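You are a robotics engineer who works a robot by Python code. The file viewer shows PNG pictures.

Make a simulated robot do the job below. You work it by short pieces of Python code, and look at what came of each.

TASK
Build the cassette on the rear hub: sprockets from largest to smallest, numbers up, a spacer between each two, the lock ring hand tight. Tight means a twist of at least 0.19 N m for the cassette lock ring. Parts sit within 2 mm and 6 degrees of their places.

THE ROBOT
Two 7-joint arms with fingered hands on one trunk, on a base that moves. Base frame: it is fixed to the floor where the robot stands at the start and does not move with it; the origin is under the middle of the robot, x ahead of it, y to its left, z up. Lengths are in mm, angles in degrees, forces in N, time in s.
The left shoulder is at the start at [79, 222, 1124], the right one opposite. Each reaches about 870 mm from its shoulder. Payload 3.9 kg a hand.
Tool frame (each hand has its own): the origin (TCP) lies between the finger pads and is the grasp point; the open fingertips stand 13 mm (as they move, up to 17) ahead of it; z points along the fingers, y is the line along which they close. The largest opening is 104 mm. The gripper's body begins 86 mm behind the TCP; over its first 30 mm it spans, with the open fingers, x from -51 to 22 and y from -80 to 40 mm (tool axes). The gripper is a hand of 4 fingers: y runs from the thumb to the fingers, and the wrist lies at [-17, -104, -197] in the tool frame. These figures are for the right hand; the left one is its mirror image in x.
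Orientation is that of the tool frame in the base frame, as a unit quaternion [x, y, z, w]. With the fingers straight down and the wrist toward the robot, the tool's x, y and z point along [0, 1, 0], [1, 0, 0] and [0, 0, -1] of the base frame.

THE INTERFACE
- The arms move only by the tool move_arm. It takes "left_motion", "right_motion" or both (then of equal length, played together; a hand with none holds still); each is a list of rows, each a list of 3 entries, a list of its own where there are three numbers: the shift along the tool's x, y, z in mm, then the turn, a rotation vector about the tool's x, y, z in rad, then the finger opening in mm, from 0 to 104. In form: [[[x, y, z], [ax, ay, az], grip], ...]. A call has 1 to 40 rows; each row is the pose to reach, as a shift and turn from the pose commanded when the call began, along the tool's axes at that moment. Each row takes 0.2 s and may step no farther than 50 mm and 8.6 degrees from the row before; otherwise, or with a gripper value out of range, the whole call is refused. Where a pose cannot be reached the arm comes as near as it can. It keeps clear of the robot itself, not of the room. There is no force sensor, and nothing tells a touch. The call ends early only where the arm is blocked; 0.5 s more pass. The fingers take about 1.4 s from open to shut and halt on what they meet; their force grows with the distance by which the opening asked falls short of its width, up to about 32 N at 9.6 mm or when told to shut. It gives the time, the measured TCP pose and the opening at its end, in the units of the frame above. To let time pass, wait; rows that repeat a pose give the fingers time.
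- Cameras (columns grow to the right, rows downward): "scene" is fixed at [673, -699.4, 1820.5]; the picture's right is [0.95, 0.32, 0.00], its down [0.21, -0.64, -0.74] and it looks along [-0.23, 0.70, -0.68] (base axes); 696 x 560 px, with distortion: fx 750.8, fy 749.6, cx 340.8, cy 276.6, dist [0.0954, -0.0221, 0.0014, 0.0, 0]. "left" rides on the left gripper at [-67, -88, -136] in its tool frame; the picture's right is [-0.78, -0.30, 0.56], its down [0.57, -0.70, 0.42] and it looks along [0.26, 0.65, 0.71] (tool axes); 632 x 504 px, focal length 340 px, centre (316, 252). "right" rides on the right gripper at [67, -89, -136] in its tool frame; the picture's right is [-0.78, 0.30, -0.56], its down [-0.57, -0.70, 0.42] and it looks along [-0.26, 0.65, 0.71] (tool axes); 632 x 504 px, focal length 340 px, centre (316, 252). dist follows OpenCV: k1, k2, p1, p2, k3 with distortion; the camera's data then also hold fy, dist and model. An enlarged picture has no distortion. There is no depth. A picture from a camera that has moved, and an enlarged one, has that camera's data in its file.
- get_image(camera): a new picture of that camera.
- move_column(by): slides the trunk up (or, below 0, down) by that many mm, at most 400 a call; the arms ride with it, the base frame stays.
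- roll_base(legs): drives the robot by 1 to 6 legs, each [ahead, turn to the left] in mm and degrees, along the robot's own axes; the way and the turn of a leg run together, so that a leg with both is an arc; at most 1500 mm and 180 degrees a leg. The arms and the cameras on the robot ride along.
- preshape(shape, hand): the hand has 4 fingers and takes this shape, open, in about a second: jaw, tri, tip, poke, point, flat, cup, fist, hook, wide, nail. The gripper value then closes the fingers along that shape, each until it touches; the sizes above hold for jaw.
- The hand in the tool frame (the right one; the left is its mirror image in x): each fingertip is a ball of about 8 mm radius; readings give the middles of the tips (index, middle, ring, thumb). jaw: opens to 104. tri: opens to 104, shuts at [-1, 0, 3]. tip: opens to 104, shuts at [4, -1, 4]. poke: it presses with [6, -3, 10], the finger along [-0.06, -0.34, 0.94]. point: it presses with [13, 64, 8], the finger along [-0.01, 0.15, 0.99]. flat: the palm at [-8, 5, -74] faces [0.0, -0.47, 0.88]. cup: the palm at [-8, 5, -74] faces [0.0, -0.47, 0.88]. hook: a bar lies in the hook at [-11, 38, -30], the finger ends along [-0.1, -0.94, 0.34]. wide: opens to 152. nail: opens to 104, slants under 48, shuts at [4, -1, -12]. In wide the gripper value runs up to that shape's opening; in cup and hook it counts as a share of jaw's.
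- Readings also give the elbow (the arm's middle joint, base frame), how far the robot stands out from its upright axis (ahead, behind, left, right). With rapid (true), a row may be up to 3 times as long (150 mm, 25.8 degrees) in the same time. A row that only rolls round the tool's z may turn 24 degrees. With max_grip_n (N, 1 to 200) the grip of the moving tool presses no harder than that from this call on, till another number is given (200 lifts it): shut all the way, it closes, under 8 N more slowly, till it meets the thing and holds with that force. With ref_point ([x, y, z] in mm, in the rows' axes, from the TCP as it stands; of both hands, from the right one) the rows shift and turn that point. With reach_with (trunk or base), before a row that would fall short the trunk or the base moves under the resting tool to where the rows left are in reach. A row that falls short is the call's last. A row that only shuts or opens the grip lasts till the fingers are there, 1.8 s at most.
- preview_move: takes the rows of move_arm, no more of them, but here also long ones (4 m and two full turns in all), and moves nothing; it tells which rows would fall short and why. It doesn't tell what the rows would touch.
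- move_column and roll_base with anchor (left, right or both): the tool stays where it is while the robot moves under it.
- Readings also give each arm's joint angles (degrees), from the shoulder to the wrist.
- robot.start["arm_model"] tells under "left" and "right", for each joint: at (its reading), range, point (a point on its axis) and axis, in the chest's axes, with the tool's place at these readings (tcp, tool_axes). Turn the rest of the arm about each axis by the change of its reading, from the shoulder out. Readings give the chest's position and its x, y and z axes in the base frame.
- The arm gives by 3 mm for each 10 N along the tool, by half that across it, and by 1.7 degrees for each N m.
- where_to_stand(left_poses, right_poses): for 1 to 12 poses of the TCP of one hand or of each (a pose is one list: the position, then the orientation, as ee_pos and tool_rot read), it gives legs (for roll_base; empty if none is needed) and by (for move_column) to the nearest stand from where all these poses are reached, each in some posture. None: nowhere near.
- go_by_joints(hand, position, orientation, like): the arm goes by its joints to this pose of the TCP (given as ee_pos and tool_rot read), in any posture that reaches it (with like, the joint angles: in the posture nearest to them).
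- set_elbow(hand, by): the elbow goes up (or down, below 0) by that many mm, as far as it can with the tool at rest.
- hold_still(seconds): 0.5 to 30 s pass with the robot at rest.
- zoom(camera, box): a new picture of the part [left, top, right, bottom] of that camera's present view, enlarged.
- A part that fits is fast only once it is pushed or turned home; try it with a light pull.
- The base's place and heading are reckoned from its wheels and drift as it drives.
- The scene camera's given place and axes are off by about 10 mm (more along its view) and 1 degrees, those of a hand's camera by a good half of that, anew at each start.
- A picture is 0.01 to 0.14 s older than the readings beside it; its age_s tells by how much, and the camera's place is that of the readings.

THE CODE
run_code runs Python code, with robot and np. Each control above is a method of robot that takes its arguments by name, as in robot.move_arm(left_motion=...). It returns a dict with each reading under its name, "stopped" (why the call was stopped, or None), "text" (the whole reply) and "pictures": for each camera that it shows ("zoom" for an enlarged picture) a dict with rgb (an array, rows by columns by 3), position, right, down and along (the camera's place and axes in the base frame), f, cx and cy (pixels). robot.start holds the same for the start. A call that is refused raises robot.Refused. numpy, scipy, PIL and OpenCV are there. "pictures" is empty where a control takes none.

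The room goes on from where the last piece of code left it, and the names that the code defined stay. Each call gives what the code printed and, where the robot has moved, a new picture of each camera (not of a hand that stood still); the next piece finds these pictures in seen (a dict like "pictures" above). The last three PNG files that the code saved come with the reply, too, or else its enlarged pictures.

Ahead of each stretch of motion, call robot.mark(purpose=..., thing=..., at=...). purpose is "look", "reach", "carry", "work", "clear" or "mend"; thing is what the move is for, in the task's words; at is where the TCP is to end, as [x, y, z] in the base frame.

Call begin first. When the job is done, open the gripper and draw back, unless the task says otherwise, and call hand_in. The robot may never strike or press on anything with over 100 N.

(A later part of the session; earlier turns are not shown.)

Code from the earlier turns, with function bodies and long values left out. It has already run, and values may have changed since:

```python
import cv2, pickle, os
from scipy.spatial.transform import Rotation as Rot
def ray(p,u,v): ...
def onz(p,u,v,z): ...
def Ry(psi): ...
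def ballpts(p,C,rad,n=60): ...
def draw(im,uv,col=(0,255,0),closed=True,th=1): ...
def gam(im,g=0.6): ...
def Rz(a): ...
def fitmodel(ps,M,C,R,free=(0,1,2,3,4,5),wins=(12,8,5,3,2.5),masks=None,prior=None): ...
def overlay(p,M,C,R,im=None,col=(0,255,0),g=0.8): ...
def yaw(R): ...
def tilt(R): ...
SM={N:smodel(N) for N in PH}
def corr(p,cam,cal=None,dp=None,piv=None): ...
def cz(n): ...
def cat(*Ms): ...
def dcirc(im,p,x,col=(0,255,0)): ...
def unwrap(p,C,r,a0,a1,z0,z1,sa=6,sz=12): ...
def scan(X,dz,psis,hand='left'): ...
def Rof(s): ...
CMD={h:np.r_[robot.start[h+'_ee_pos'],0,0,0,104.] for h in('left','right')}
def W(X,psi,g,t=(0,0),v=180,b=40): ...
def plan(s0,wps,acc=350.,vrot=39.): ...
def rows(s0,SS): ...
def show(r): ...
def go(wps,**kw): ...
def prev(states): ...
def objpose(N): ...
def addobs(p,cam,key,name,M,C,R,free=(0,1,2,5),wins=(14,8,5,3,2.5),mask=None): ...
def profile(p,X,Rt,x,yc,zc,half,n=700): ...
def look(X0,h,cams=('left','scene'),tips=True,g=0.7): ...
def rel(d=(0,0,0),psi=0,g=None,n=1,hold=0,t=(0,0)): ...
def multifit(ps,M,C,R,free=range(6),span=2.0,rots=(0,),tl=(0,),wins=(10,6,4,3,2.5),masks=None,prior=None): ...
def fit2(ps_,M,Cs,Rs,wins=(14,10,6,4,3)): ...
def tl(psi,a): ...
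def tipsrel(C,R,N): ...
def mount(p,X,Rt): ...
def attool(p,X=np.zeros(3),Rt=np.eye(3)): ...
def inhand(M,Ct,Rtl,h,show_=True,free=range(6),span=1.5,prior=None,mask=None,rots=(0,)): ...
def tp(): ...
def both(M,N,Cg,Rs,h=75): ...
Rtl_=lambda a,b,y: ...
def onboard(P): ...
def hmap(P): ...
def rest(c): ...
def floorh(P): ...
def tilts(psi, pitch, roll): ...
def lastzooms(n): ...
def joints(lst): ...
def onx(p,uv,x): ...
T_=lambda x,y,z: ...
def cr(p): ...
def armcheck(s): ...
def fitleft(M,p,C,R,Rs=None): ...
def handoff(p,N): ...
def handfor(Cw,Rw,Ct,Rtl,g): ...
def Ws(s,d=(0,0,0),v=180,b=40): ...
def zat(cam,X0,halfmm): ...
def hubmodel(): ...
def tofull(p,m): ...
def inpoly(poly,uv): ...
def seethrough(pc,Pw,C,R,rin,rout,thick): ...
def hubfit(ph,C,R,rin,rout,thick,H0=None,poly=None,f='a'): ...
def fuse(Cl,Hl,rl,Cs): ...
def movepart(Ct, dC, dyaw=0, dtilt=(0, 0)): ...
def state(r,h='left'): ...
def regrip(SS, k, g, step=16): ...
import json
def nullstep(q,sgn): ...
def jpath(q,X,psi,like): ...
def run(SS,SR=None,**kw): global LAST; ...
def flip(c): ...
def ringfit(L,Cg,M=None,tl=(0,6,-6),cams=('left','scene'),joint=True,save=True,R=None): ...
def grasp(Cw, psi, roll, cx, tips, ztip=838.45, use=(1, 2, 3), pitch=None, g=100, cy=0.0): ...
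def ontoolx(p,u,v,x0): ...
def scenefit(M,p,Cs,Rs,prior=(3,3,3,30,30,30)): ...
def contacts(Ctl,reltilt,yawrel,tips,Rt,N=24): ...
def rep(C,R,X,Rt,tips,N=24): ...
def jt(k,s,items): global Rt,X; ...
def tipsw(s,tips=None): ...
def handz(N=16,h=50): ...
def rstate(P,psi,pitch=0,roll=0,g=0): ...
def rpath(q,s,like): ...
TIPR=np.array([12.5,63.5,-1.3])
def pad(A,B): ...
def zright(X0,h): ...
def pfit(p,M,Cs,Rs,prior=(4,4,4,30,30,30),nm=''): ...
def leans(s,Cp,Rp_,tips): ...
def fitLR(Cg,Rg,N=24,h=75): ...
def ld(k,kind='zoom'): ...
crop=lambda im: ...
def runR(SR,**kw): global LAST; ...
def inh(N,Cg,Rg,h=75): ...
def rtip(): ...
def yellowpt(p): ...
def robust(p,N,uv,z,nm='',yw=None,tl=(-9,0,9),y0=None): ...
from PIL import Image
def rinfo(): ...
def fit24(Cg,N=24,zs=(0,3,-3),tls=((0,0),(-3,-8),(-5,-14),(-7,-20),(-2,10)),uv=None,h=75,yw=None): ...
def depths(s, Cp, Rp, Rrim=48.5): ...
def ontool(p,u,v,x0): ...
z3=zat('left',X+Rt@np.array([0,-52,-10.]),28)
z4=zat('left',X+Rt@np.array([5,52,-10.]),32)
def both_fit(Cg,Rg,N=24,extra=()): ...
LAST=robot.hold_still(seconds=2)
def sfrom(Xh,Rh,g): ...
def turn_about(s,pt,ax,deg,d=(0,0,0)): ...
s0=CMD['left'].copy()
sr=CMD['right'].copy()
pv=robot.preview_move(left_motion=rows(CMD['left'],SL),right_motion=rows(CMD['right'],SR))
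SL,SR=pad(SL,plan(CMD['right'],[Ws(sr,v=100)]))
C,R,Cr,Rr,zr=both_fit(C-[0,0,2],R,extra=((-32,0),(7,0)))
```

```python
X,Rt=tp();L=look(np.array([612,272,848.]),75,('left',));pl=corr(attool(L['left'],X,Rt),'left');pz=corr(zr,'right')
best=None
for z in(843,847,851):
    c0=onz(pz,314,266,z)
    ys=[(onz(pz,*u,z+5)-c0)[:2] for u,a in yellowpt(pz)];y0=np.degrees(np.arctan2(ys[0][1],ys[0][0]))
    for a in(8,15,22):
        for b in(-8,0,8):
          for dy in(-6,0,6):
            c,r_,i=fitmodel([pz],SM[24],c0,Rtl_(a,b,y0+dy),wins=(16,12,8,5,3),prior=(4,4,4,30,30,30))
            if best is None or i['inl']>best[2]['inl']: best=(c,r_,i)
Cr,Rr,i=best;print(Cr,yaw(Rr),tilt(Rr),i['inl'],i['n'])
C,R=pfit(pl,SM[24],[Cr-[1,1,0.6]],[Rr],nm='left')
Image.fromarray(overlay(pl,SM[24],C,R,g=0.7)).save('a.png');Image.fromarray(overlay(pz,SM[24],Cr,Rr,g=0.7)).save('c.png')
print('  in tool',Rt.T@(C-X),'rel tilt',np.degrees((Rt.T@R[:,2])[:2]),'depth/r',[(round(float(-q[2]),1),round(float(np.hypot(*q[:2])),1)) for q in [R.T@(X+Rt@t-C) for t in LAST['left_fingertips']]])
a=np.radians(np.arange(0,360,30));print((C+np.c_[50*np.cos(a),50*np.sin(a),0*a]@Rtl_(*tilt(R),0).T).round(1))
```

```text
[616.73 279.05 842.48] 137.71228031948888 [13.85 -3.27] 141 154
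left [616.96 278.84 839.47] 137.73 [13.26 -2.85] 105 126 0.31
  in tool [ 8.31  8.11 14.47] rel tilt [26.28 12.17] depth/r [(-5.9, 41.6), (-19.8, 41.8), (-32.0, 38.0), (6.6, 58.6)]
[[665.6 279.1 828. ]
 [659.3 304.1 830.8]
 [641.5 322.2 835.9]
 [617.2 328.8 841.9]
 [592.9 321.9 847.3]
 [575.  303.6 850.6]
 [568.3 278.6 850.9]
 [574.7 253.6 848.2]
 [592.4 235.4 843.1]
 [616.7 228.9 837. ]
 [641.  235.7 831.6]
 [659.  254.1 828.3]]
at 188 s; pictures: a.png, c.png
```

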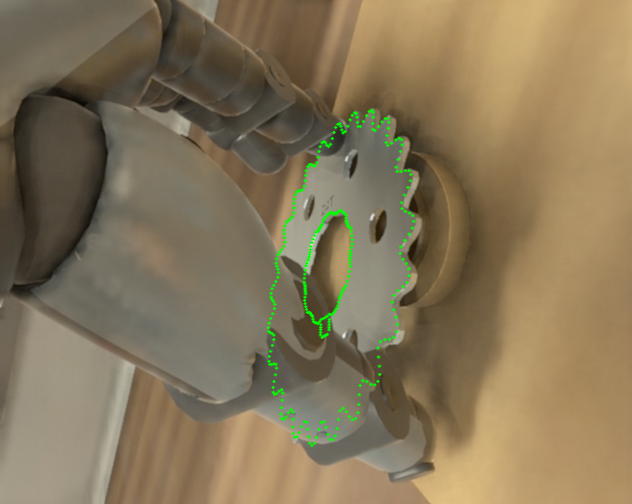

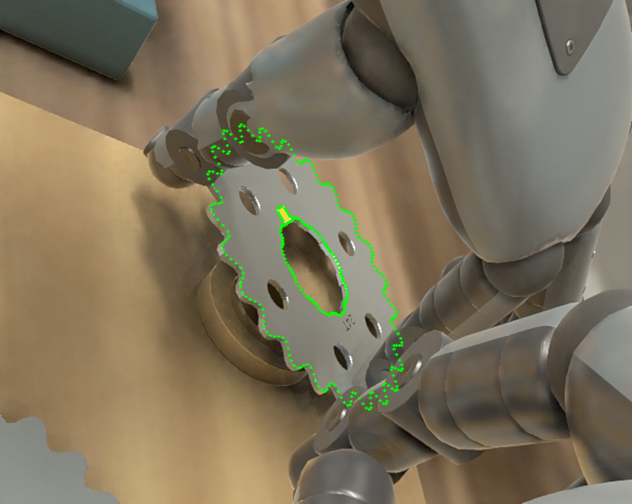

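```python
def tool_ray(p,u,v):
    q=corr(attool(p),'left');d=ray(q,u,v)
    if isinstance(d,tuple): return d
    return q['position'],d
def on_x(p,u,v,x0):
    o,d=tool_ray(p,u,v);return (o+(x0-o[0])/d[0]*d).round(1)
for hw in(7,8.5,10):
    print(hw,'index PIP',on_x(z4,353,45,-12-hw-0.5),'DIP',on_x(z4,465,127,-11.8-hw),'middle DIP',on_x(z4,313,197,11.4-hw),'thumb IP',on_x(z3,362,193,-0.3-hw-1.5))
zz=zat('left',X+Rt@np.array([5,50,-20.]),42);Image.fromarray(gam(zz['rgb'],0.45)).save('a.png')
zs=zat('scene',X+Rt@np.array([5,0,-30.]),90);Image.fromarray(gam(zs['rgb'],0.6)).save('b.png')
print(LAST['left_fingertips'])
```

```text
7 index PIP [-19.5  52.6 -32.5] DIP [-18.8  59.2  -6.9] middle DIP [ 4.4 65.1 -8.7] thumb IP [ -8.8 -49.4 -13. ]
8.5 index PIP [-21.   47.9 -35.8] DIP [-20.3  54.4 -11. ] middle DIP [  2.9  61.8 -11.4] thumb IP [-10.3 -50.4 -16.2]
10 index PIP [-22.5  43.2 -39.2] DIP [-21.8  49.5 -15.2] middle DIP [  1.4  58.5 -14.1] thumb IP [-11.8 -51.4 -19.5]
[[-11.2, 44.4, 6.2], [10.6, 53.1, 3.8], [33.6, 48.6, 0.8], [0.1, -49.3, 3.6]]
at 188 s; pictures: a.png, b.png
```

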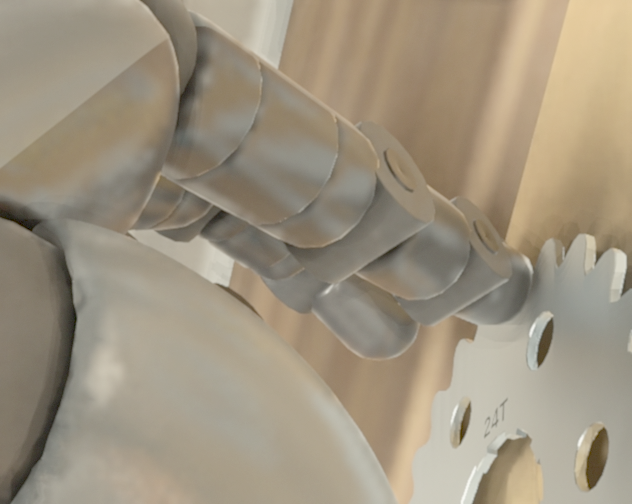

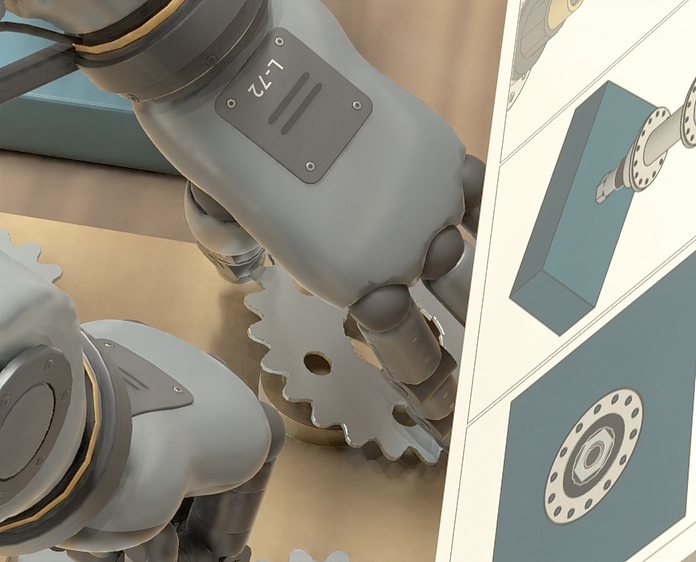

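```python
import glob,os
fs=sorted(glob.glob('pics/*.png'),key=lambda f:int(os.path.basename(f).split('_')[0]));print(len(fs))
L_=[f for f in fs if 'left' in f];print([os.path.basename(f) for f in L_])
th=[np.array(Image.open(f).convert('RGB').resize((158,126))) for f in L_]
for i,(t_,f) in enumerate(zip(th,L_)): th[i]=cv2.putText(gam(t_,0.7).copy(),os.path.basename(f).split('_')[0],(2,12),0,0.45,(0,255,0),1)
n=48;th=th[:n]+[np.zeros_like(th[0])]*max(0,n-len(th))
Image.fromarray(np.vstack([np.hstack(th[r*8:r*8+8]) for r in range(6)])).save('a.png')
```

```text
667
['000_left.png', '001_left.png', '041_left.png', '044_left.png', '052_left.png', '060_left.png', '065_left.png', '070_left.png', '073_left.png', '081_left.png', '086_left.png', '090_left.png', '094_left.png', '099_left.png', '104_left.png', '109_left.png', '113_left.png', '118_left.png', '121_left.png', '126_left.png', '134_left.png', '139_left.png', '144_left.png', '149_left.png', '154_left.png', '159_left.png', '164_left.png', '169_left.png', '177_left.png', '182_left.png', '187_left.png', '195_left.png', '200_left.png', '205_left.png', '211_left.png', '215_left.png', '223_left.png', '227_left.png', '231_left.png', '234_left.png', '239_left.png', '245_left.png', '248_left.png', '252_left.png', '254_left.png', '258_left.png', '260_left.png', '262_left.png', '269_left.png', '274_left.png', '278_left.png', '283_left.png', '288_left.png', '293_left.png', '298_left.png', '303_left.png', '308_left.png', '316_left.png', '321_left.png', '326_left.png', '328_left.png', '333_left.png', '338_left.png', '344_left.png', '347_left.png', '351_left.png', '353_left.png', '358_left.png', '364_left.png', '370_left.png', '374_left.png', '380_left.png', '385_left.png', '393_left.png', '401_left.png', '408_left.png', '414_left.png',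 '426_left.png', '432_left.png', '438_left.png', '444_left.png', '450_left.png', '456_left.png', '462_left.png', '470_left.png', '477_left.png', '483_left.png', '495_left.png', '501_left.png', '507_left.png', '516_left.png', '522_left.png', '529_left.png', '535_left.png', '541_left.png', '543_left.png', '559_left.png', '565_left.png', '573_left.png', '579_left.png', '585_left.png', '594_left.png', '599_left.png', '605_left.png', '607_left.png', '613_left.png']
at 188 s; pictures: a.png
```

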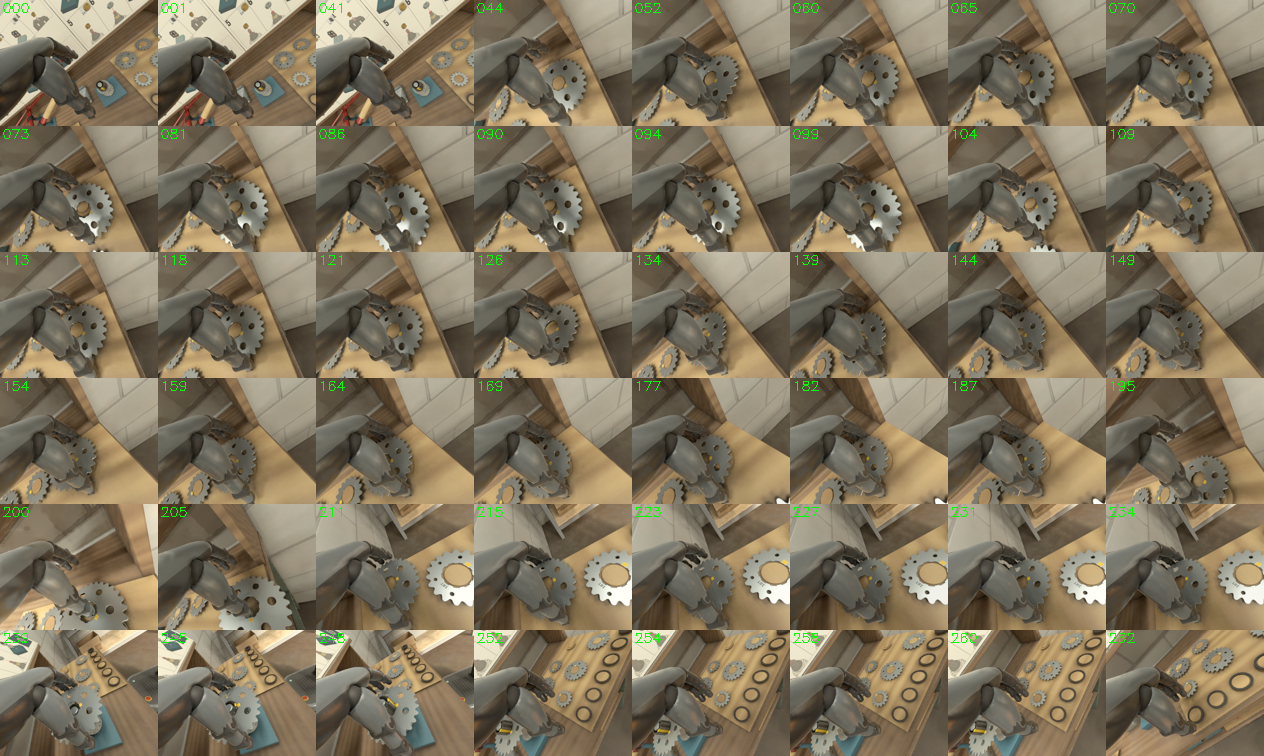

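```python
ims=[]
for k in(211,215,223,227,231,234,239,245,248):
    p=ld(k);p.setdefault('f',340.);p.setdefault('cx',316.);p.setdefault('cy',252.)
    try:
        pc=corr(attool(p),'left');best=None
        for z in(-14,-8,-2):
            for yw in(0,4.3,8.6):
                for a,b in((0,0),(-10,0),(10,0),(0,8),(0,-8)):
                    R0_=Rot.from_rotvec(np.radians([-b,a,0])).as_matrix()@np.diag([1,-1,-1.])@Rz(yw)
                    M=SM[28];m=M[2]==0
                    c,r_,i=fitmodel([pc],(M[0][m],M[1][m],M[2][m]),np.array([6,0,z],float),R0_,wins=(8,5,3,2),prior=(4,4,4,30,30,30))
                    if best is None or i['inl']>best[2]['inl']: best=(c,r_,i)
        c,r_,i=best;print(k,p.get('time_s'),c.round(1),np.degrees(r_[:2,2]).round(1),i['inl'],i['n'])
        im=overlay(pc,(M[0][m],M[1][m],M[2][m]),c,r_,g=0.7)
    except Exception as e:
        print(k,'err',e,p.keys());im=gam(p['rgb'],0.7)
    ims.append(np.array(Image.fromarray(im[170:504,140:470]).resize((412,417))))
Image.fromarray(np.vstack([np.hstack(ims[r*3:r*3+3]) for r in range(3)])).save('a.png')
```

```text
211 None [  3.9  -4.7 -10.2] [-15.4  -5.5] 39 42
215 None [  8.7  -0.5 -10. ] [-7.2 -2.3] 90 97
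223 None [  8.6   2.1 -12.1] [0.2 1.1] 44 51
227 None [ 7.   2.1 -8.9] [-3.8  3.3] 81 89
231 None [ 7.3  2.3 -8.8] [-6.   3.6] 87 91
234 None [  7.8   2.7 -12.2] [-8.3  0.1] 46 53
239 None [  8.1   3.1 -12.6] [-8.2  0.7] 41 49
245 None [  5.1  -1.1 -15.7] [-0.1  6.1] 40 48
248 None [ 5.2 -1.  -3.5] [-9.6 -2.7] 40 43
at 188 s; pictures: a.png
```

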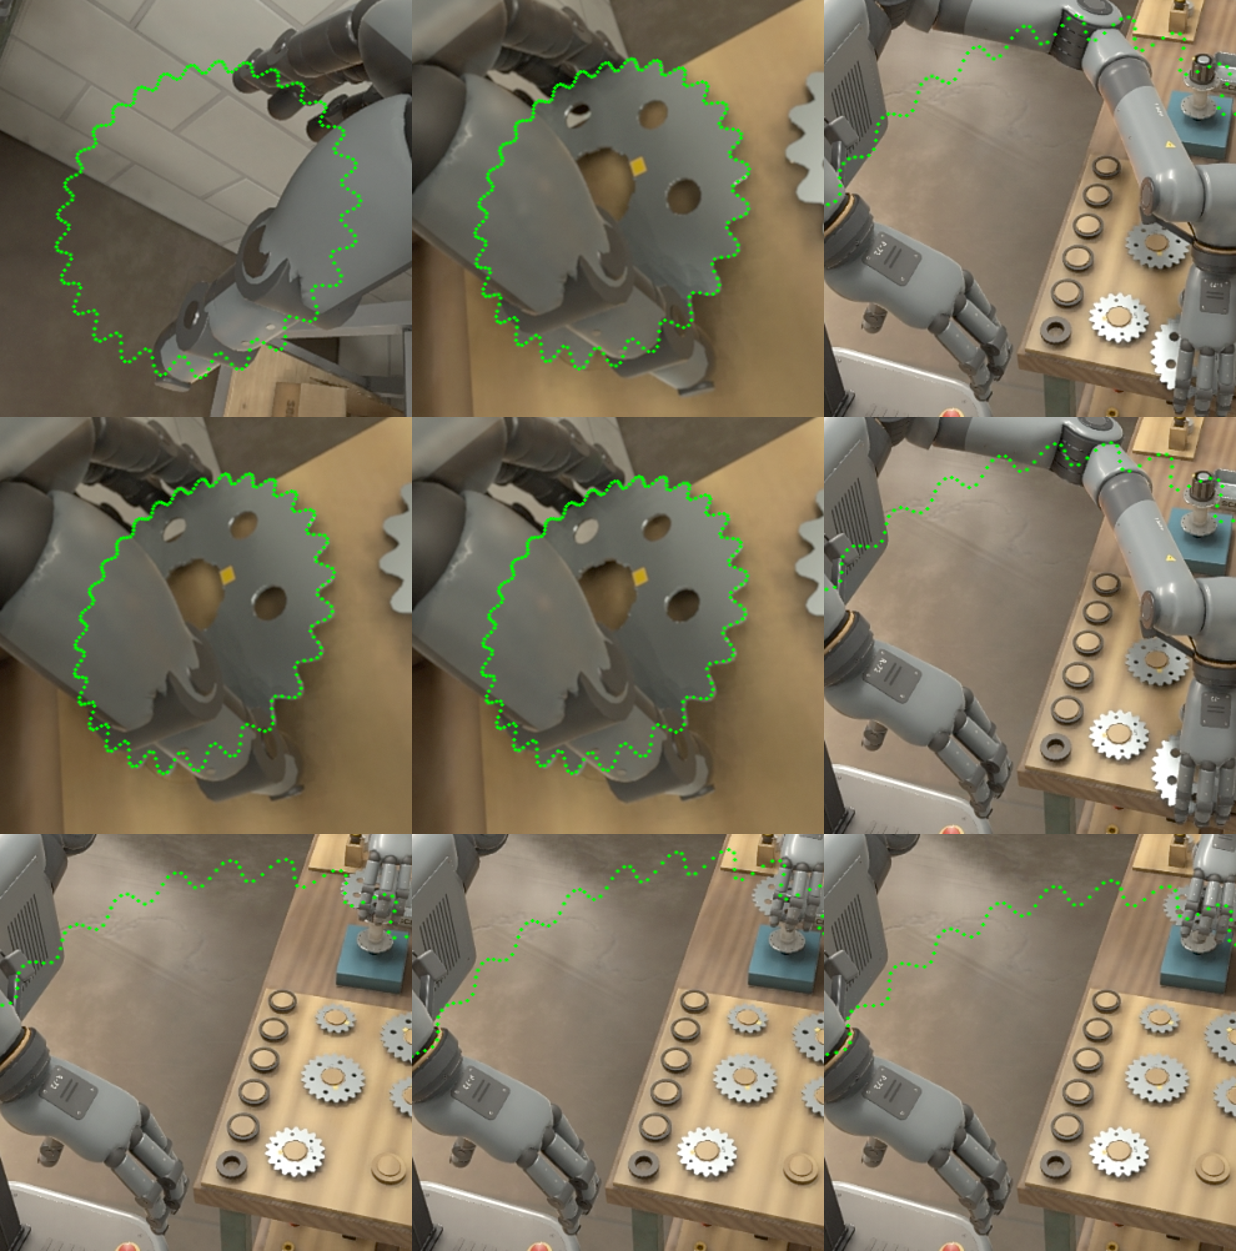

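```python
def ldc(k,cam):
    f='pics/%03d_%s.png'%(k,cam);j={}
    if os.path.exists(f[:-3]+'json'): j=json.load(open(f[:-3]+'json'));j={k_:(np.array(v,float) if isinstance(v,list) else v) for k_,v in j.items()}
    j['rgb']=np.array(Image.open(f).convert('RGB'));return j
ims=[]
for k in(211,215,223,227,231,234,239,605,607):
    im=gam(ldc(k,'left')['rgb'],0.5)[330:504,240:420]
    im=np.array(Image.fromarray(im).resize((414,400),Image.BICUBIC));cv2.putText(im,str(k),(5,20),0,0.7,(0,255,0),2);ims.append(im)
Image.fromarray(np.vstack([np.hstack(ims[r*3:r*3+3]) for r in range(3)])).save('a.png')
print([os.path.basename(f) for f in fs if 210<int(os.path.basename(f).split('_')[0])<250])
```

```text
['211_right.png', '211_scene.png', '211_left.png', '213_zoom.png', '214_zoom.png', '215_left.png', '215_scene.png', '215_right.png', '216_zoom.png', '217_zoom.png', '218_zoom.png', '220_zoom.png', '221_zoom.png', '222_zoom.png', '223_scene.png', '223_right.png', '223_left.png', '225_zoom.png', '226_zoom.png', '227_left.png', '227_right.png', '227_scene.png', '229_zoom.png', '230_zoom.png', '231_left.png', '231_right.png', '231_scene.png', '233_zoom.png', '234_scene.png', '234_right.png', '234_left.png', '237_zoom.png', '238_zoom.png', '239_scene.png', '239_right.png', '239_left.png', '240_zoom.png', '241_zoom.png', '243_zoom.png', '244_zoom.png', '245_scene.png', '245_right.png', '245_left.png', '247_zoom.png', '248_scene.png', '248_left.png', '248_right.png']
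at 188 s; pictures: a.png
```

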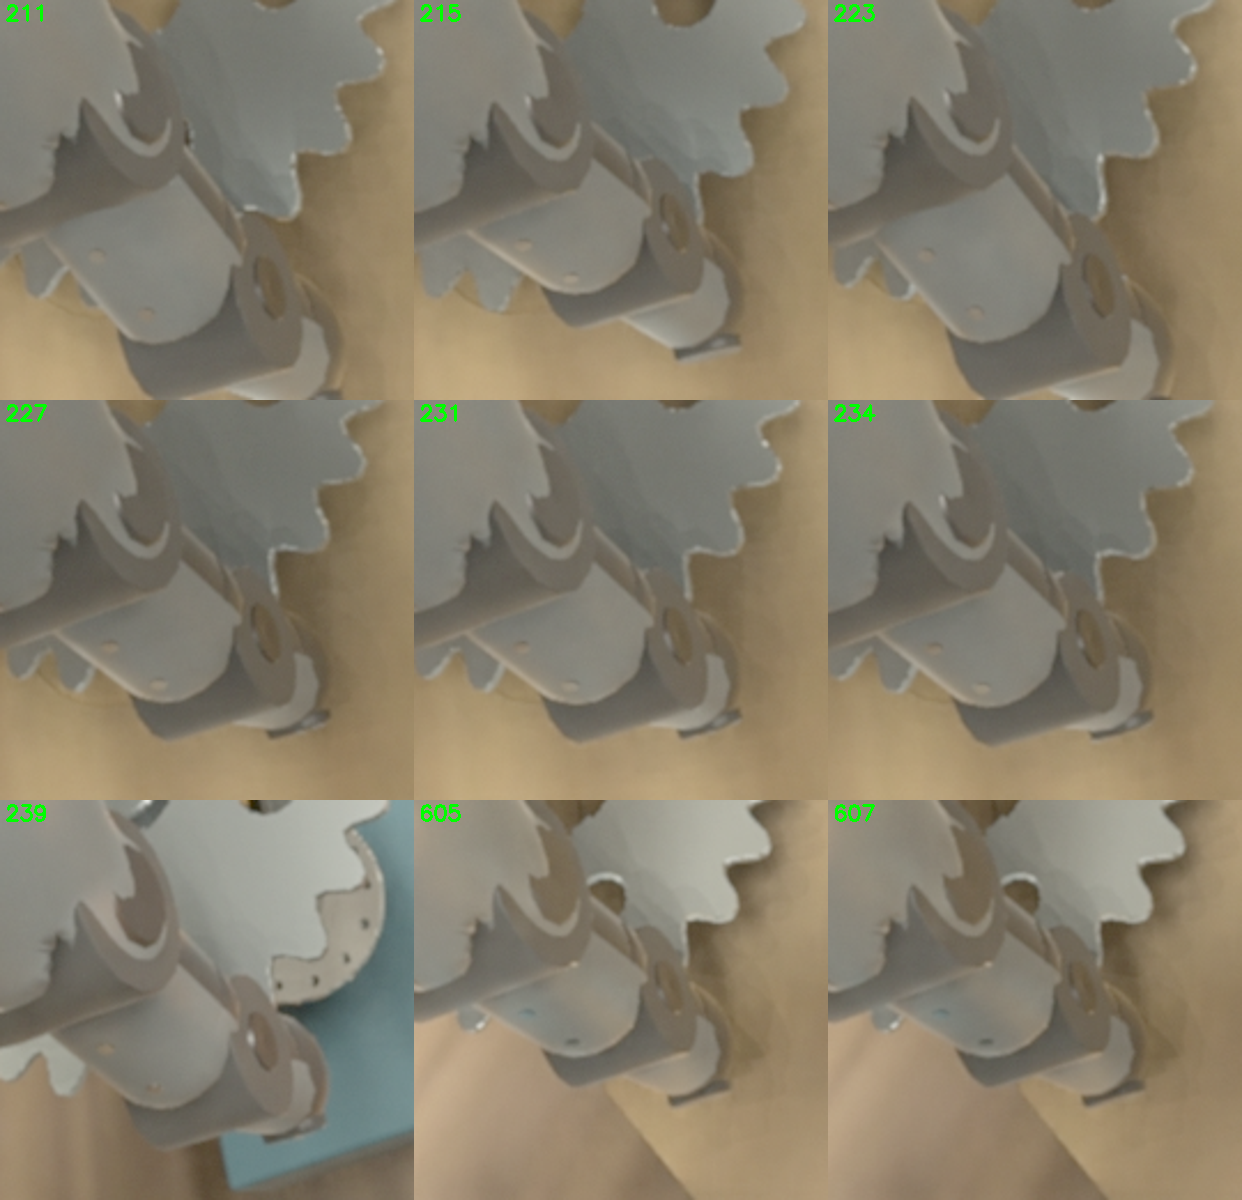

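```python
def tf(u,v): return 240+u/2.3,330+v/2.3
P0=ldc(227,'left');P0.setdefault('f',340.);P0.setdefault('cx',316.);P0.setdefault('cy',252.)
cases={'215':((260,220),(293,348),(139,118)),'227':((265,235),(295,322),(145,120)),'239':((263,240),(293,328),(143,115)),'605':((255,190),(285,293),(140,95)),'211':((270,287),(315,400),(148,112))}
for k,(ip,nl,mc) in cases.items():
    a=on_x(P0,*tf(*ip),-12.3);b=on_x(P0,*tf(*nl),-0.3);m=on_x(P0,*tf(*mc),-15)
    print(k,'MCP',m,'IP',a,'nail',b,'dir',np.degrees(np.arctan2(-(b-a)[1],(b-a)[2])).round(1),'len',np.hypot(*(b-a)[1:]).round(1))
a=on_x(z3,362,193,-12.3);b=on_x(z3,408,356,-0.3);print('today 15N',a,b,np.degrees(np.arctan2(-(b-a)[1],(b-a)[2])).round(1))
for k in(225,226,229,230,233):
    p=ldc(k,'zoom');print(k,{a:(np.round(b,1).tolist() if isinstance(b,np.ndarray) else b) for a,b in p.items() if a!='rgb'})
Image.fromarray(np.hstack([gam(ldc(k,'zoom')['rgb'],0.6)[:504,:632] for k in(225,229)])).save('a.png')
Image.fromarray(np.hstack([gam(ldc(k,'zoom')['rgb'],0.6)[:504,:632] for k in(226,230)])).save('b.png')
```

```text
215 MCP [-15.  -49.7 -51.5] IP [-12.3 -59.  -23.2] nail [ -0.3 -71.8  -2.2] dir 31.4 len 24.6
227 MCP [-15.  -49.8 -50.3] IP [-12.3 -61.1 -23.3] nail [ -0.3 -68.4   1.6] dir 16.3 len 25.9
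239 MCP [-15.  -49.2 -50.4] IP [-12.3 -61.8 -24.5] nail [ -0.3 -69.2   0.2] dir 16.7 len 25.8
605 MCP [-15.  -46.4 -49.7] IP [-12.3 -54.7 -21.4] nail [ -0.3 -64.1   1.7] dir 22.1 len 24.9
211 MCP [-15.  -48.5 -49. ] IP [-12.3 -67.7 -27.2] nail [ -0.3 -78.7  -0.9] dir 22.7 len 28.5
today 15N [-12.3 -51.8 -20.6] [ -0.3 -62.7   2. ] 25.7
225 {'position': [515.0, 45.1, 979.4], 'right': [-0.9, 0.2, -0.5], 'down': [0.4, 0.8, -0.4], 'along': [0.4, -0.5, -0.8], 'f': 548.9, 'cx': 169.0, 'cy': 119.5, 'age_s': 0.017}
226 {'position': [310.0, -213.6, 1277.9], 'right': [0.3, -0.8, 0.6], 'down': [-0.7, -0.6, -0.4], 'along': [0.6, -0.3, -0.7], 'f': 1489.2, 'cx': 1356.9, 'cy': 692.5, 'age_s': 0.036}
229 {'position': [514.0, 45.7, 983.9], 'right': [-0.9, 0.2, -0.5], 'down': [0.4, 0.8, -0.4], 'along': [0.4, -0.5, -0.8], 'f': 536.9, 'cx': 174.6, 'cy': 129.6, 'age_s': 0.038}
230 {'position': [310.2, -213.5, 1277.9], 'right': [0.3, -0.8, 0.6], 'down': [-0.7, -0.6, -0.4], 'along': [0.6, -0.3, -0.7], 'f': 1489.2, 'cx': 1350.3, 'cy': 701.2, 'age_s': 0.024}
233 {'position': [514.0, 45.6, 983.9], 'right': [-0.9, 0.2, -0.5], 'down': [0.4, 0.8, -0.4], 'along': [0.4, -0.5, -0.8], 'f': 651.2, 'cx': 144.5, 'cy': 105.4, 'age_s': 0.043}
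at 188 s; pictures: a.png, b.png
```

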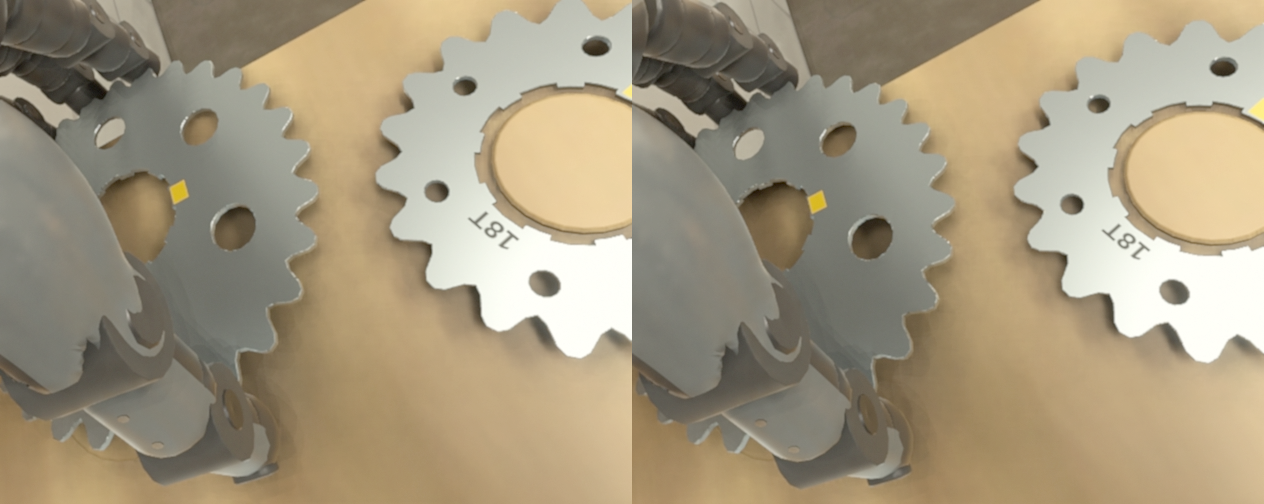

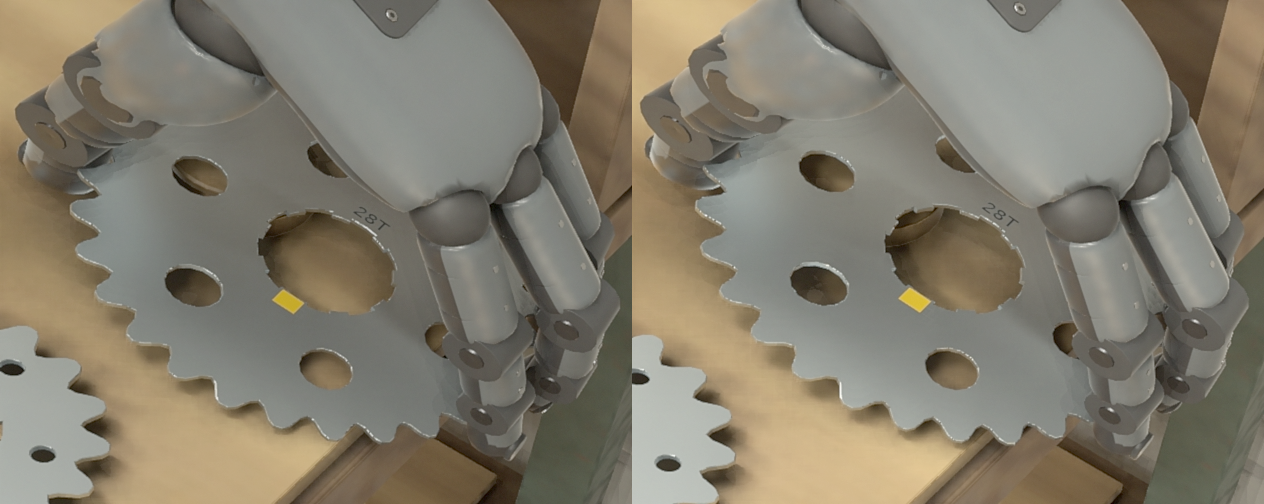

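```python
s0=CMD['left'].copy()
s1=s0.copy();s1[:3]+=[-3,-4,22];s1[6]=116
s2=np.r_[598,305,905,-18,tilts(-18,2,-10),116]
SL=plan(np.r_[s0[:6],95],[Ws(np.r_[s0[:2],s0[2]+4,s0[3:6],108],v=50,b=3),Ws(s1,v=100,b=15),Ws(s2,v=140)])
SL=regrip(SL,0,116,step=60)
robot.mark(purpose='mend',thing='24T sprocket',at=s2[:3].tolist())
run(SL)
C,R,Cr,Rr,zr=both_fit(np.array([616,278,842.]),R)
```

```text
t 189.3 stopped None | state [599.   305.2  905.3  -18.22   8.91  -4.88 110.7 ] err [ 1.    0.2   0.3  -0.22  0.02  0.11 -5.3 ] chest 1312.7
  tips [[-12.0, 60.7, 2.1], [10.3, 66.7, 0.4], [34.8, 66.1, -2.6], [-0.5, -67.3, -2.1]] q [8.8, 36.3, -18.6, 99.0, 24.3, -56.2, 4.9] elbow [143.7, 381.7, 1080.3]
left [623.01 277.16 840.92] 134.29 [11.09  5.82] 102 119 0.44
  in tool [-29.55  30.43  60.88] rel tilt [18.54 10.48] depth/r [(-65.8, 18.8), (-75.7, 28.9), (-86.3, 44.7), (-50.0, 108.9)]
right [625.94 279.53 837.41] 134.69 [10.02  3.51] 104 129 0.3
at 189 s; pictures: scene, left, a.png, c.png
```

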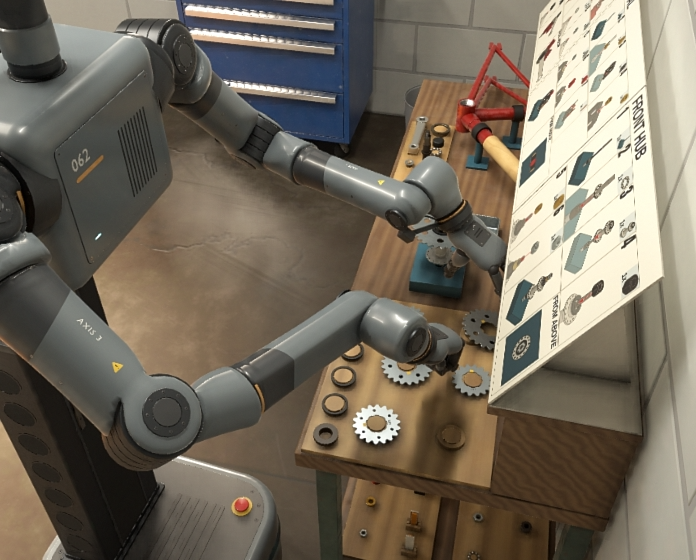

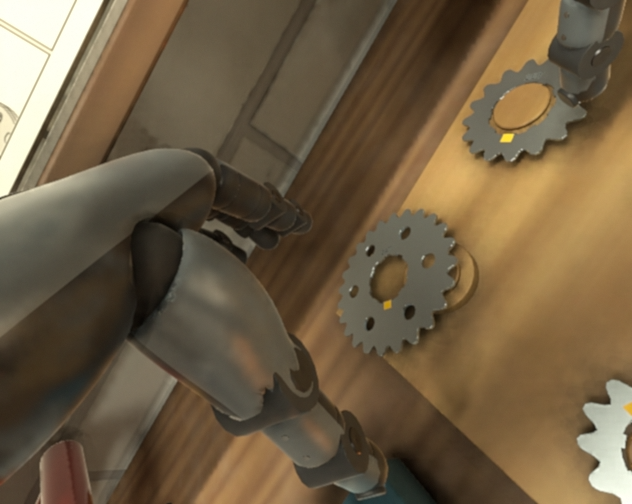

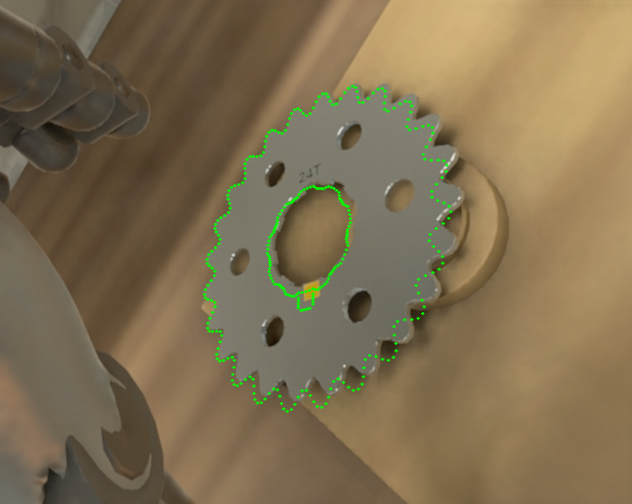

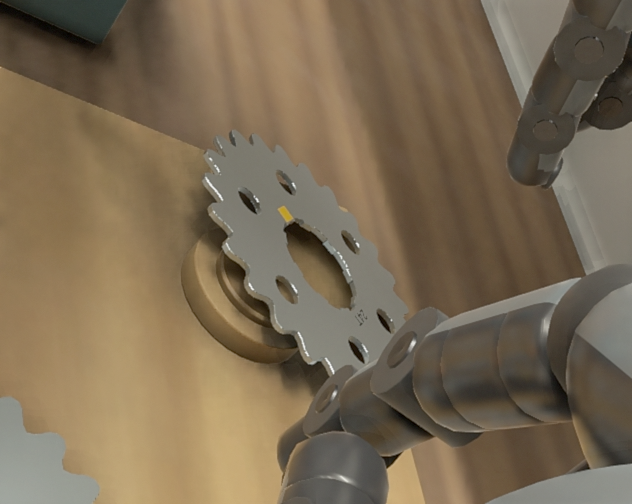

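```python
def widefit(p,uv,zs,N=24,tls=((12,0),(18,0),(12,8),(18,8),(12,-8)),dys=(-5,0,5),y0=None,nm=''):
    best=None
    for z in zs:
        c0=onz(p,*uv,z)
        if y0 is None:
            ys=[(onz(p,*u,z)-c0)[:2] for u,a in yellowpt(p)];ys=[y for y in ys if 10<np.hypot(*y)<32];yy=np.degrees(np.arctan2(ys[0][1],ys[0][0]))
        else: yy=y0
        for a,b in tls:
            for dy in dys:
                c,r_,i=fitmodel([p],SM[N],c0,Rtl_(a,b,yy+dy),wins=(16,12,8,5,3),prior=(4,4,4,30,30,30))
                if best is None or i['inl']>best[2]['inl']: best=(c,r_,i)
    c,r_,i=best;print(nm,c,round(yaw(r_),1),tilt(r_),i['inl'],i['n'],i['med']);return c,r_
X,Rt=tp();a=zat('left',np.array([622,277,841.]),70);pl=corr(attool(a,X,Rt),'left')
pz=corr(zr,'right')
Cr,Rr=widefit(pz,(320,265),(839,842),y0=138,nm='right')
C,R=pfit(pl,SM[24],[Cr-[1,1,0.6],Cr],[Rr],nm='left')
Image.fromarray(overlay(pl,SM[24],C,R,g=0.7)).save('a.png');Image.fromarray(overlay(pz,SM[24],Cr,Rr,g=0.7)).save('c.png')
a_=np.radians(np.arange(0,360,30));print((C+np.c_[50*np.cos(a_),50*np.sin(a_),0*a_]@Rtl_(*tilt(R),0).T).round(1))
```

```text
right [626.51 276.76 838.25] 137.3 [10.87  2.92] 164 175 0.12
left [624.2  274.56 839.76] 137.45 [11.02  2.93] 193 196 0.17
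[[673.3 274.3 830.2]
 [666.6 299.3 830.2]
 [648.5 317.7 832.8]
 [624.  324.5 837.2]
 [599.4 317.9 842.3]
 [581.6 299.7 846.8]
 [575.1 274.8 849.3]
 [581.8 249.8 849.3]
 [599.9 231.4 846.7]
 [624.4 224.6 842.3]
 [649.  231.2 837.2]
 [666.8 249.4 832.8]]
at 189 s; pictures: a.png, c.png
```

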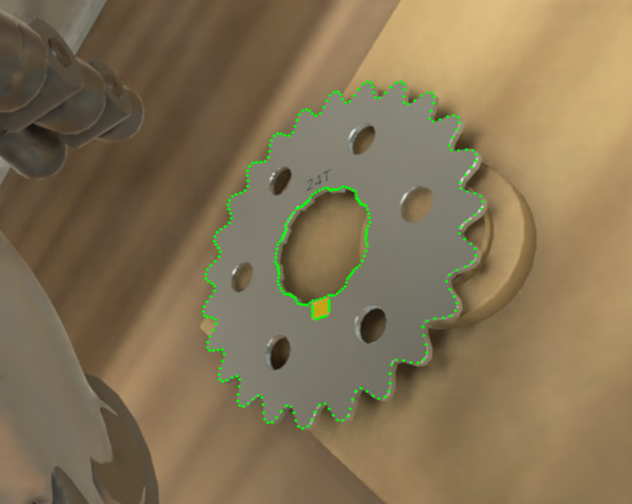

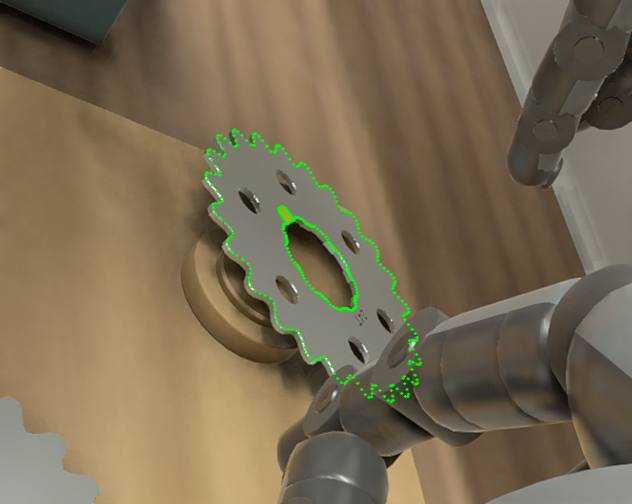

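```python
X,Rt=tp()
def onplate(p,u,v,C,R):
    d=ray(p,u,v);o=p['position']
    if isinstance(d,tuple): o,d=d
    return o+d*((C-o)@R[:,2])/(d@R[:,2])
hl=onplate(pl,416,203,C,R);hr=onplate(pz,287,289,Cr,Rr);print(hl,hr,R.T@(hl-C),Rr.T@(hr-Cr))
h=(hl+hr)/2;h[0]-=0.0
a1=rstate([h[0]-6,h[1]-18,872],63,1,0,104);a2=rstate([h[0],h[1],858],63,1,0,104);a3=rstate([h[0],h[1],848.3],63,1,0,104)
a4=rstate([h[0]-8.7,h[1]-2.4,848.3],63,1,0,104)
robot.mark(purpose='mend',thing='24T sprocket',at=a4[:3].tolist())
SR=np.r_[plan(CMD['right'],[Ws(a1,v=150,b=20),Ws(a2,v=80,b=4),Ws(a3,v=30)]),plan(a3,[Ws(a4,v=25)])]
runR(SR);t=rinfo()
C,R,Cr,Rr,zr=both_fit(np.array([616,272.5,844.]),Rtl_(0,0,137.4),extra=((0,11),))
print('tip in plate',R.T@(t-C))
```

```text
[603.01 250.44 845.17] [605.29 252.97 843.6 ] [-0.11 32.56  0.  ] [ 0.03 32.32 -0.  ]
t 191.8 right err [  -0.38   -0.88    0.11    0.04    0.2     0.08 -104.  ] [13.4, 64.4, -0.4]
right tip read [594.65 249.66 847.72] cmd [595.45 249.3  848.3 ]
left [624.42 274.4  843.45] 136.76 [0.26 0.15] 182 189 0.24
  in tool [-31.27  32.73  58.08] rel tilt [10.16  2.03] depth/r [(-58.7, 26.9), (-65.3, 44.1), (-72.6, 62.4), (-61.1, 104.1)]
right [627.61 275.96 843.79] 136.65 [0.05 0.08] 116 132 0.25
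tip in plate [ 4.75 38.45  4.07]
at 192 s; pictures: scene, right, a.png, c.png
```

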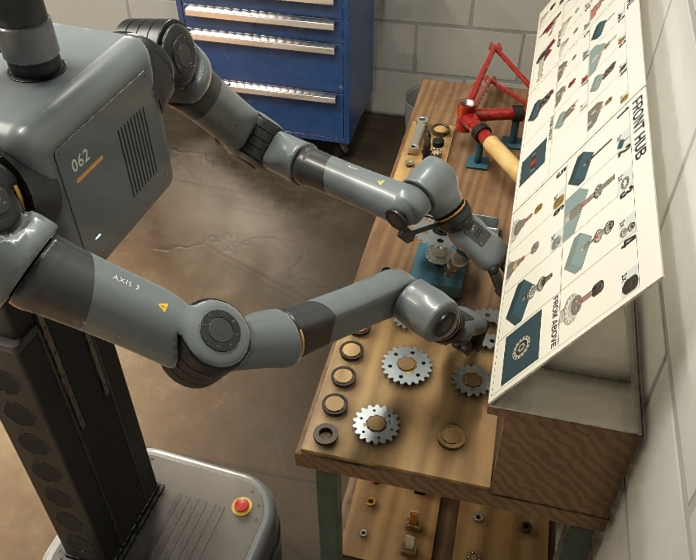

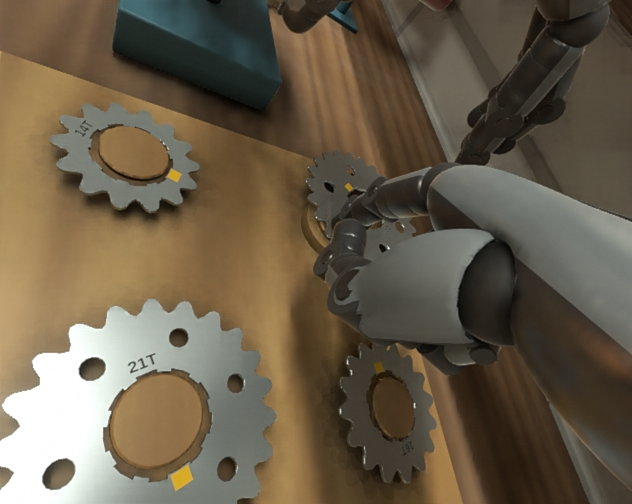

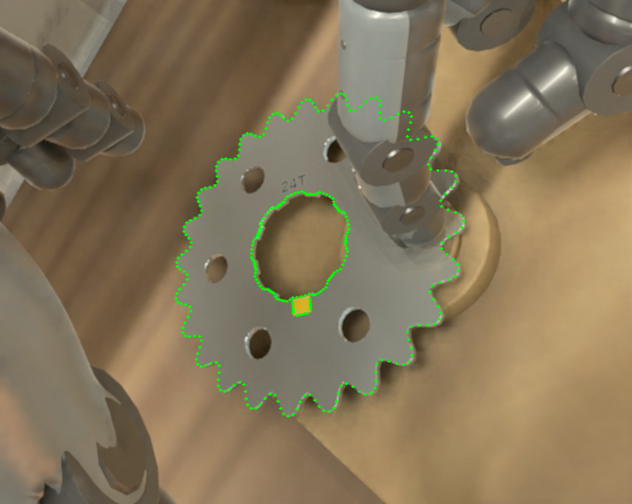

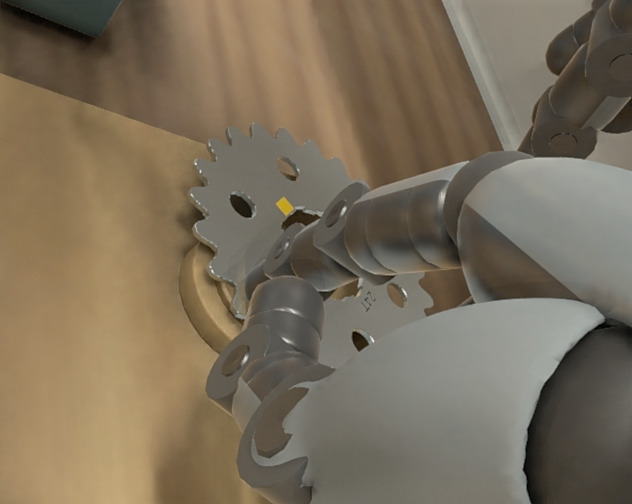

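```python
p0=CMD['right'][:3]+Rof(CMD['right'])@TIPR
a3=rstate([p0[0],p0[1],844.3],63,1,0,104);a4=rstate([p0[0]-5.8,p0[1]-1.5,844.3],63,1,0,104)
robot.mark(purpose='mend',thing='24T sprocket',at=a4[:3].tolist())
SR=np.r_[plan(CMD['right'],[Ws(a3,v=30)]),plan(a3,[Ws(a4,v=25)])]
runR(SR);t=rinfo()
C,R,Cr,Rr,zr=both_fit(np.array([621,273.5,844.]),Rtl_(0,0,136.8),extra=((0,11),))
print('tip in plate',R.T@(t-C))
X,Rt=tp();a=zat('left',t,22);pa=corr(attool(a,X,Rt),'left');im=gam(a['rgb'],0.5);draw(im,ballpts(pa,t,8));Image.fromarray(im).save('b.png')
```

```text
t 193.0 right err [   1.42   -0.28    3.81   -0.18    0.81   -0.31 -104.  ] [12.3, 64.6, -1.0]
right tip read [591.94 248.32 848.82] cmd [589.65 247.8  844.3 ]
left [622.91 273.53 842.8 ] 134.6 [-0.11  0.03] 181 183 0.21
  in tool [-32.79  31.31  58.52] rel tilt [10.05  1.95] depth/r [(-59.4, 28.8), (-65.9, 46.2), (-73.2, 64.5), (-61.9, 103.0)]
right [624.12 275.81 843.15] 134.37 [-0.07  0.06] 117 130 0.27
tip in plate [ 3.79 39.74  6.06]
at 193 s; pictures: scene, right, a.png, c.png, b.png
```

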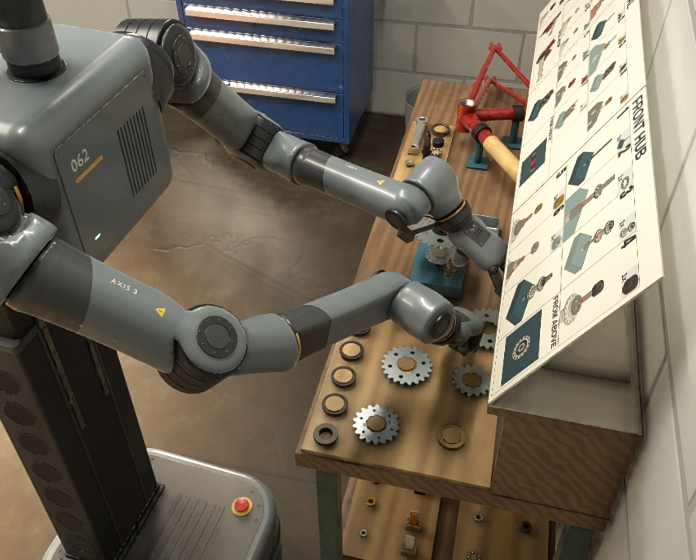

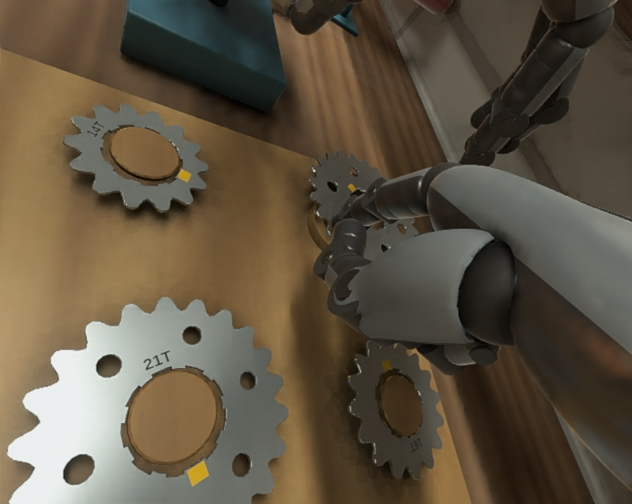

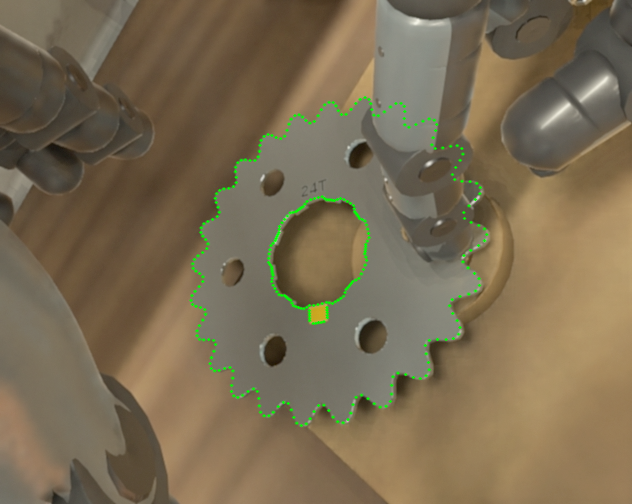

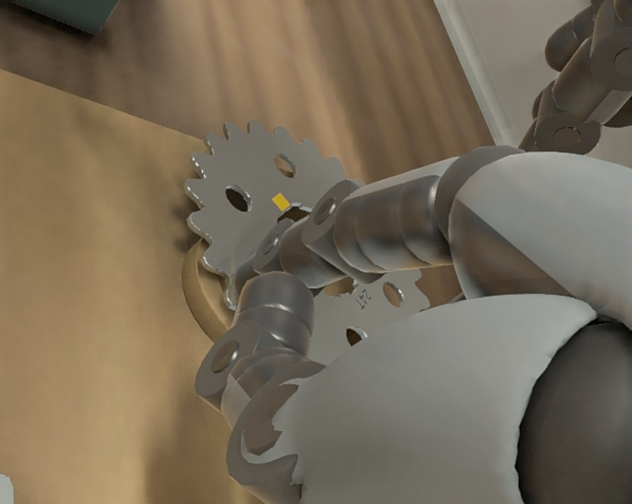

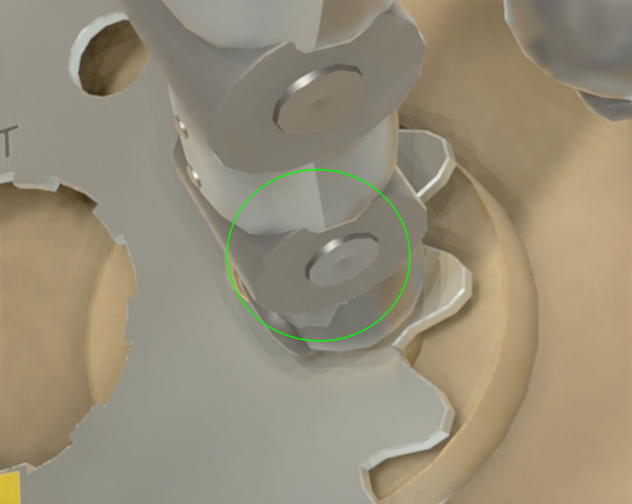

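```python
p0=CMD['right'][:3]+Rof(CMD['right'])@TIPR
b0=rstate([p0[0]+1,p0[1],851],63,1,0,104);b1=rstate([603.5,257.5,851.5],63,1,0,104);b2=rstate([603.5,257.5,844.8],63,1,0,104);b3=rstate([583.5,254,844.8],63,1,0,104)
robot.mark(purpose='mend',thing='24T sprocket',at=b3[:3].tolist())
SR=np.r_[plan(CMD['right'],[Ws(b0,v=50,b=2),Ws(b1,v=60,b=2),Ws(b2,v=40)]),plan(b2,[Ws(b3,v=30)])]
runR(SR);t=rinfo()
C,R=fit24(np.array([610,271,843.5]),tls=((0,0),(-6,-3)),zs=(0,),yw=134) 
X,Rt=tp();a=zat('left',np.array([610,271,843.5]),75);pl=corr(attool(a,X,Rt),'left');Image.fromarray(gam(a['rgb'],0.7)).save('b.png')
```

```text
t 195.1 right err [   1.38    1.82    1.51   -0.18    0.61   -0.15 -104.  ] [12.3, 64.6, -1.0]
right tip read [585.75 256.63 846.75] cmd [583.5 254.  844.8]
left [609.34 272.53 843.01] 129.6 [-0.06  0.12] 180 187 0.22
at 195 s; pictures: scene, right, a.png, b.png
```

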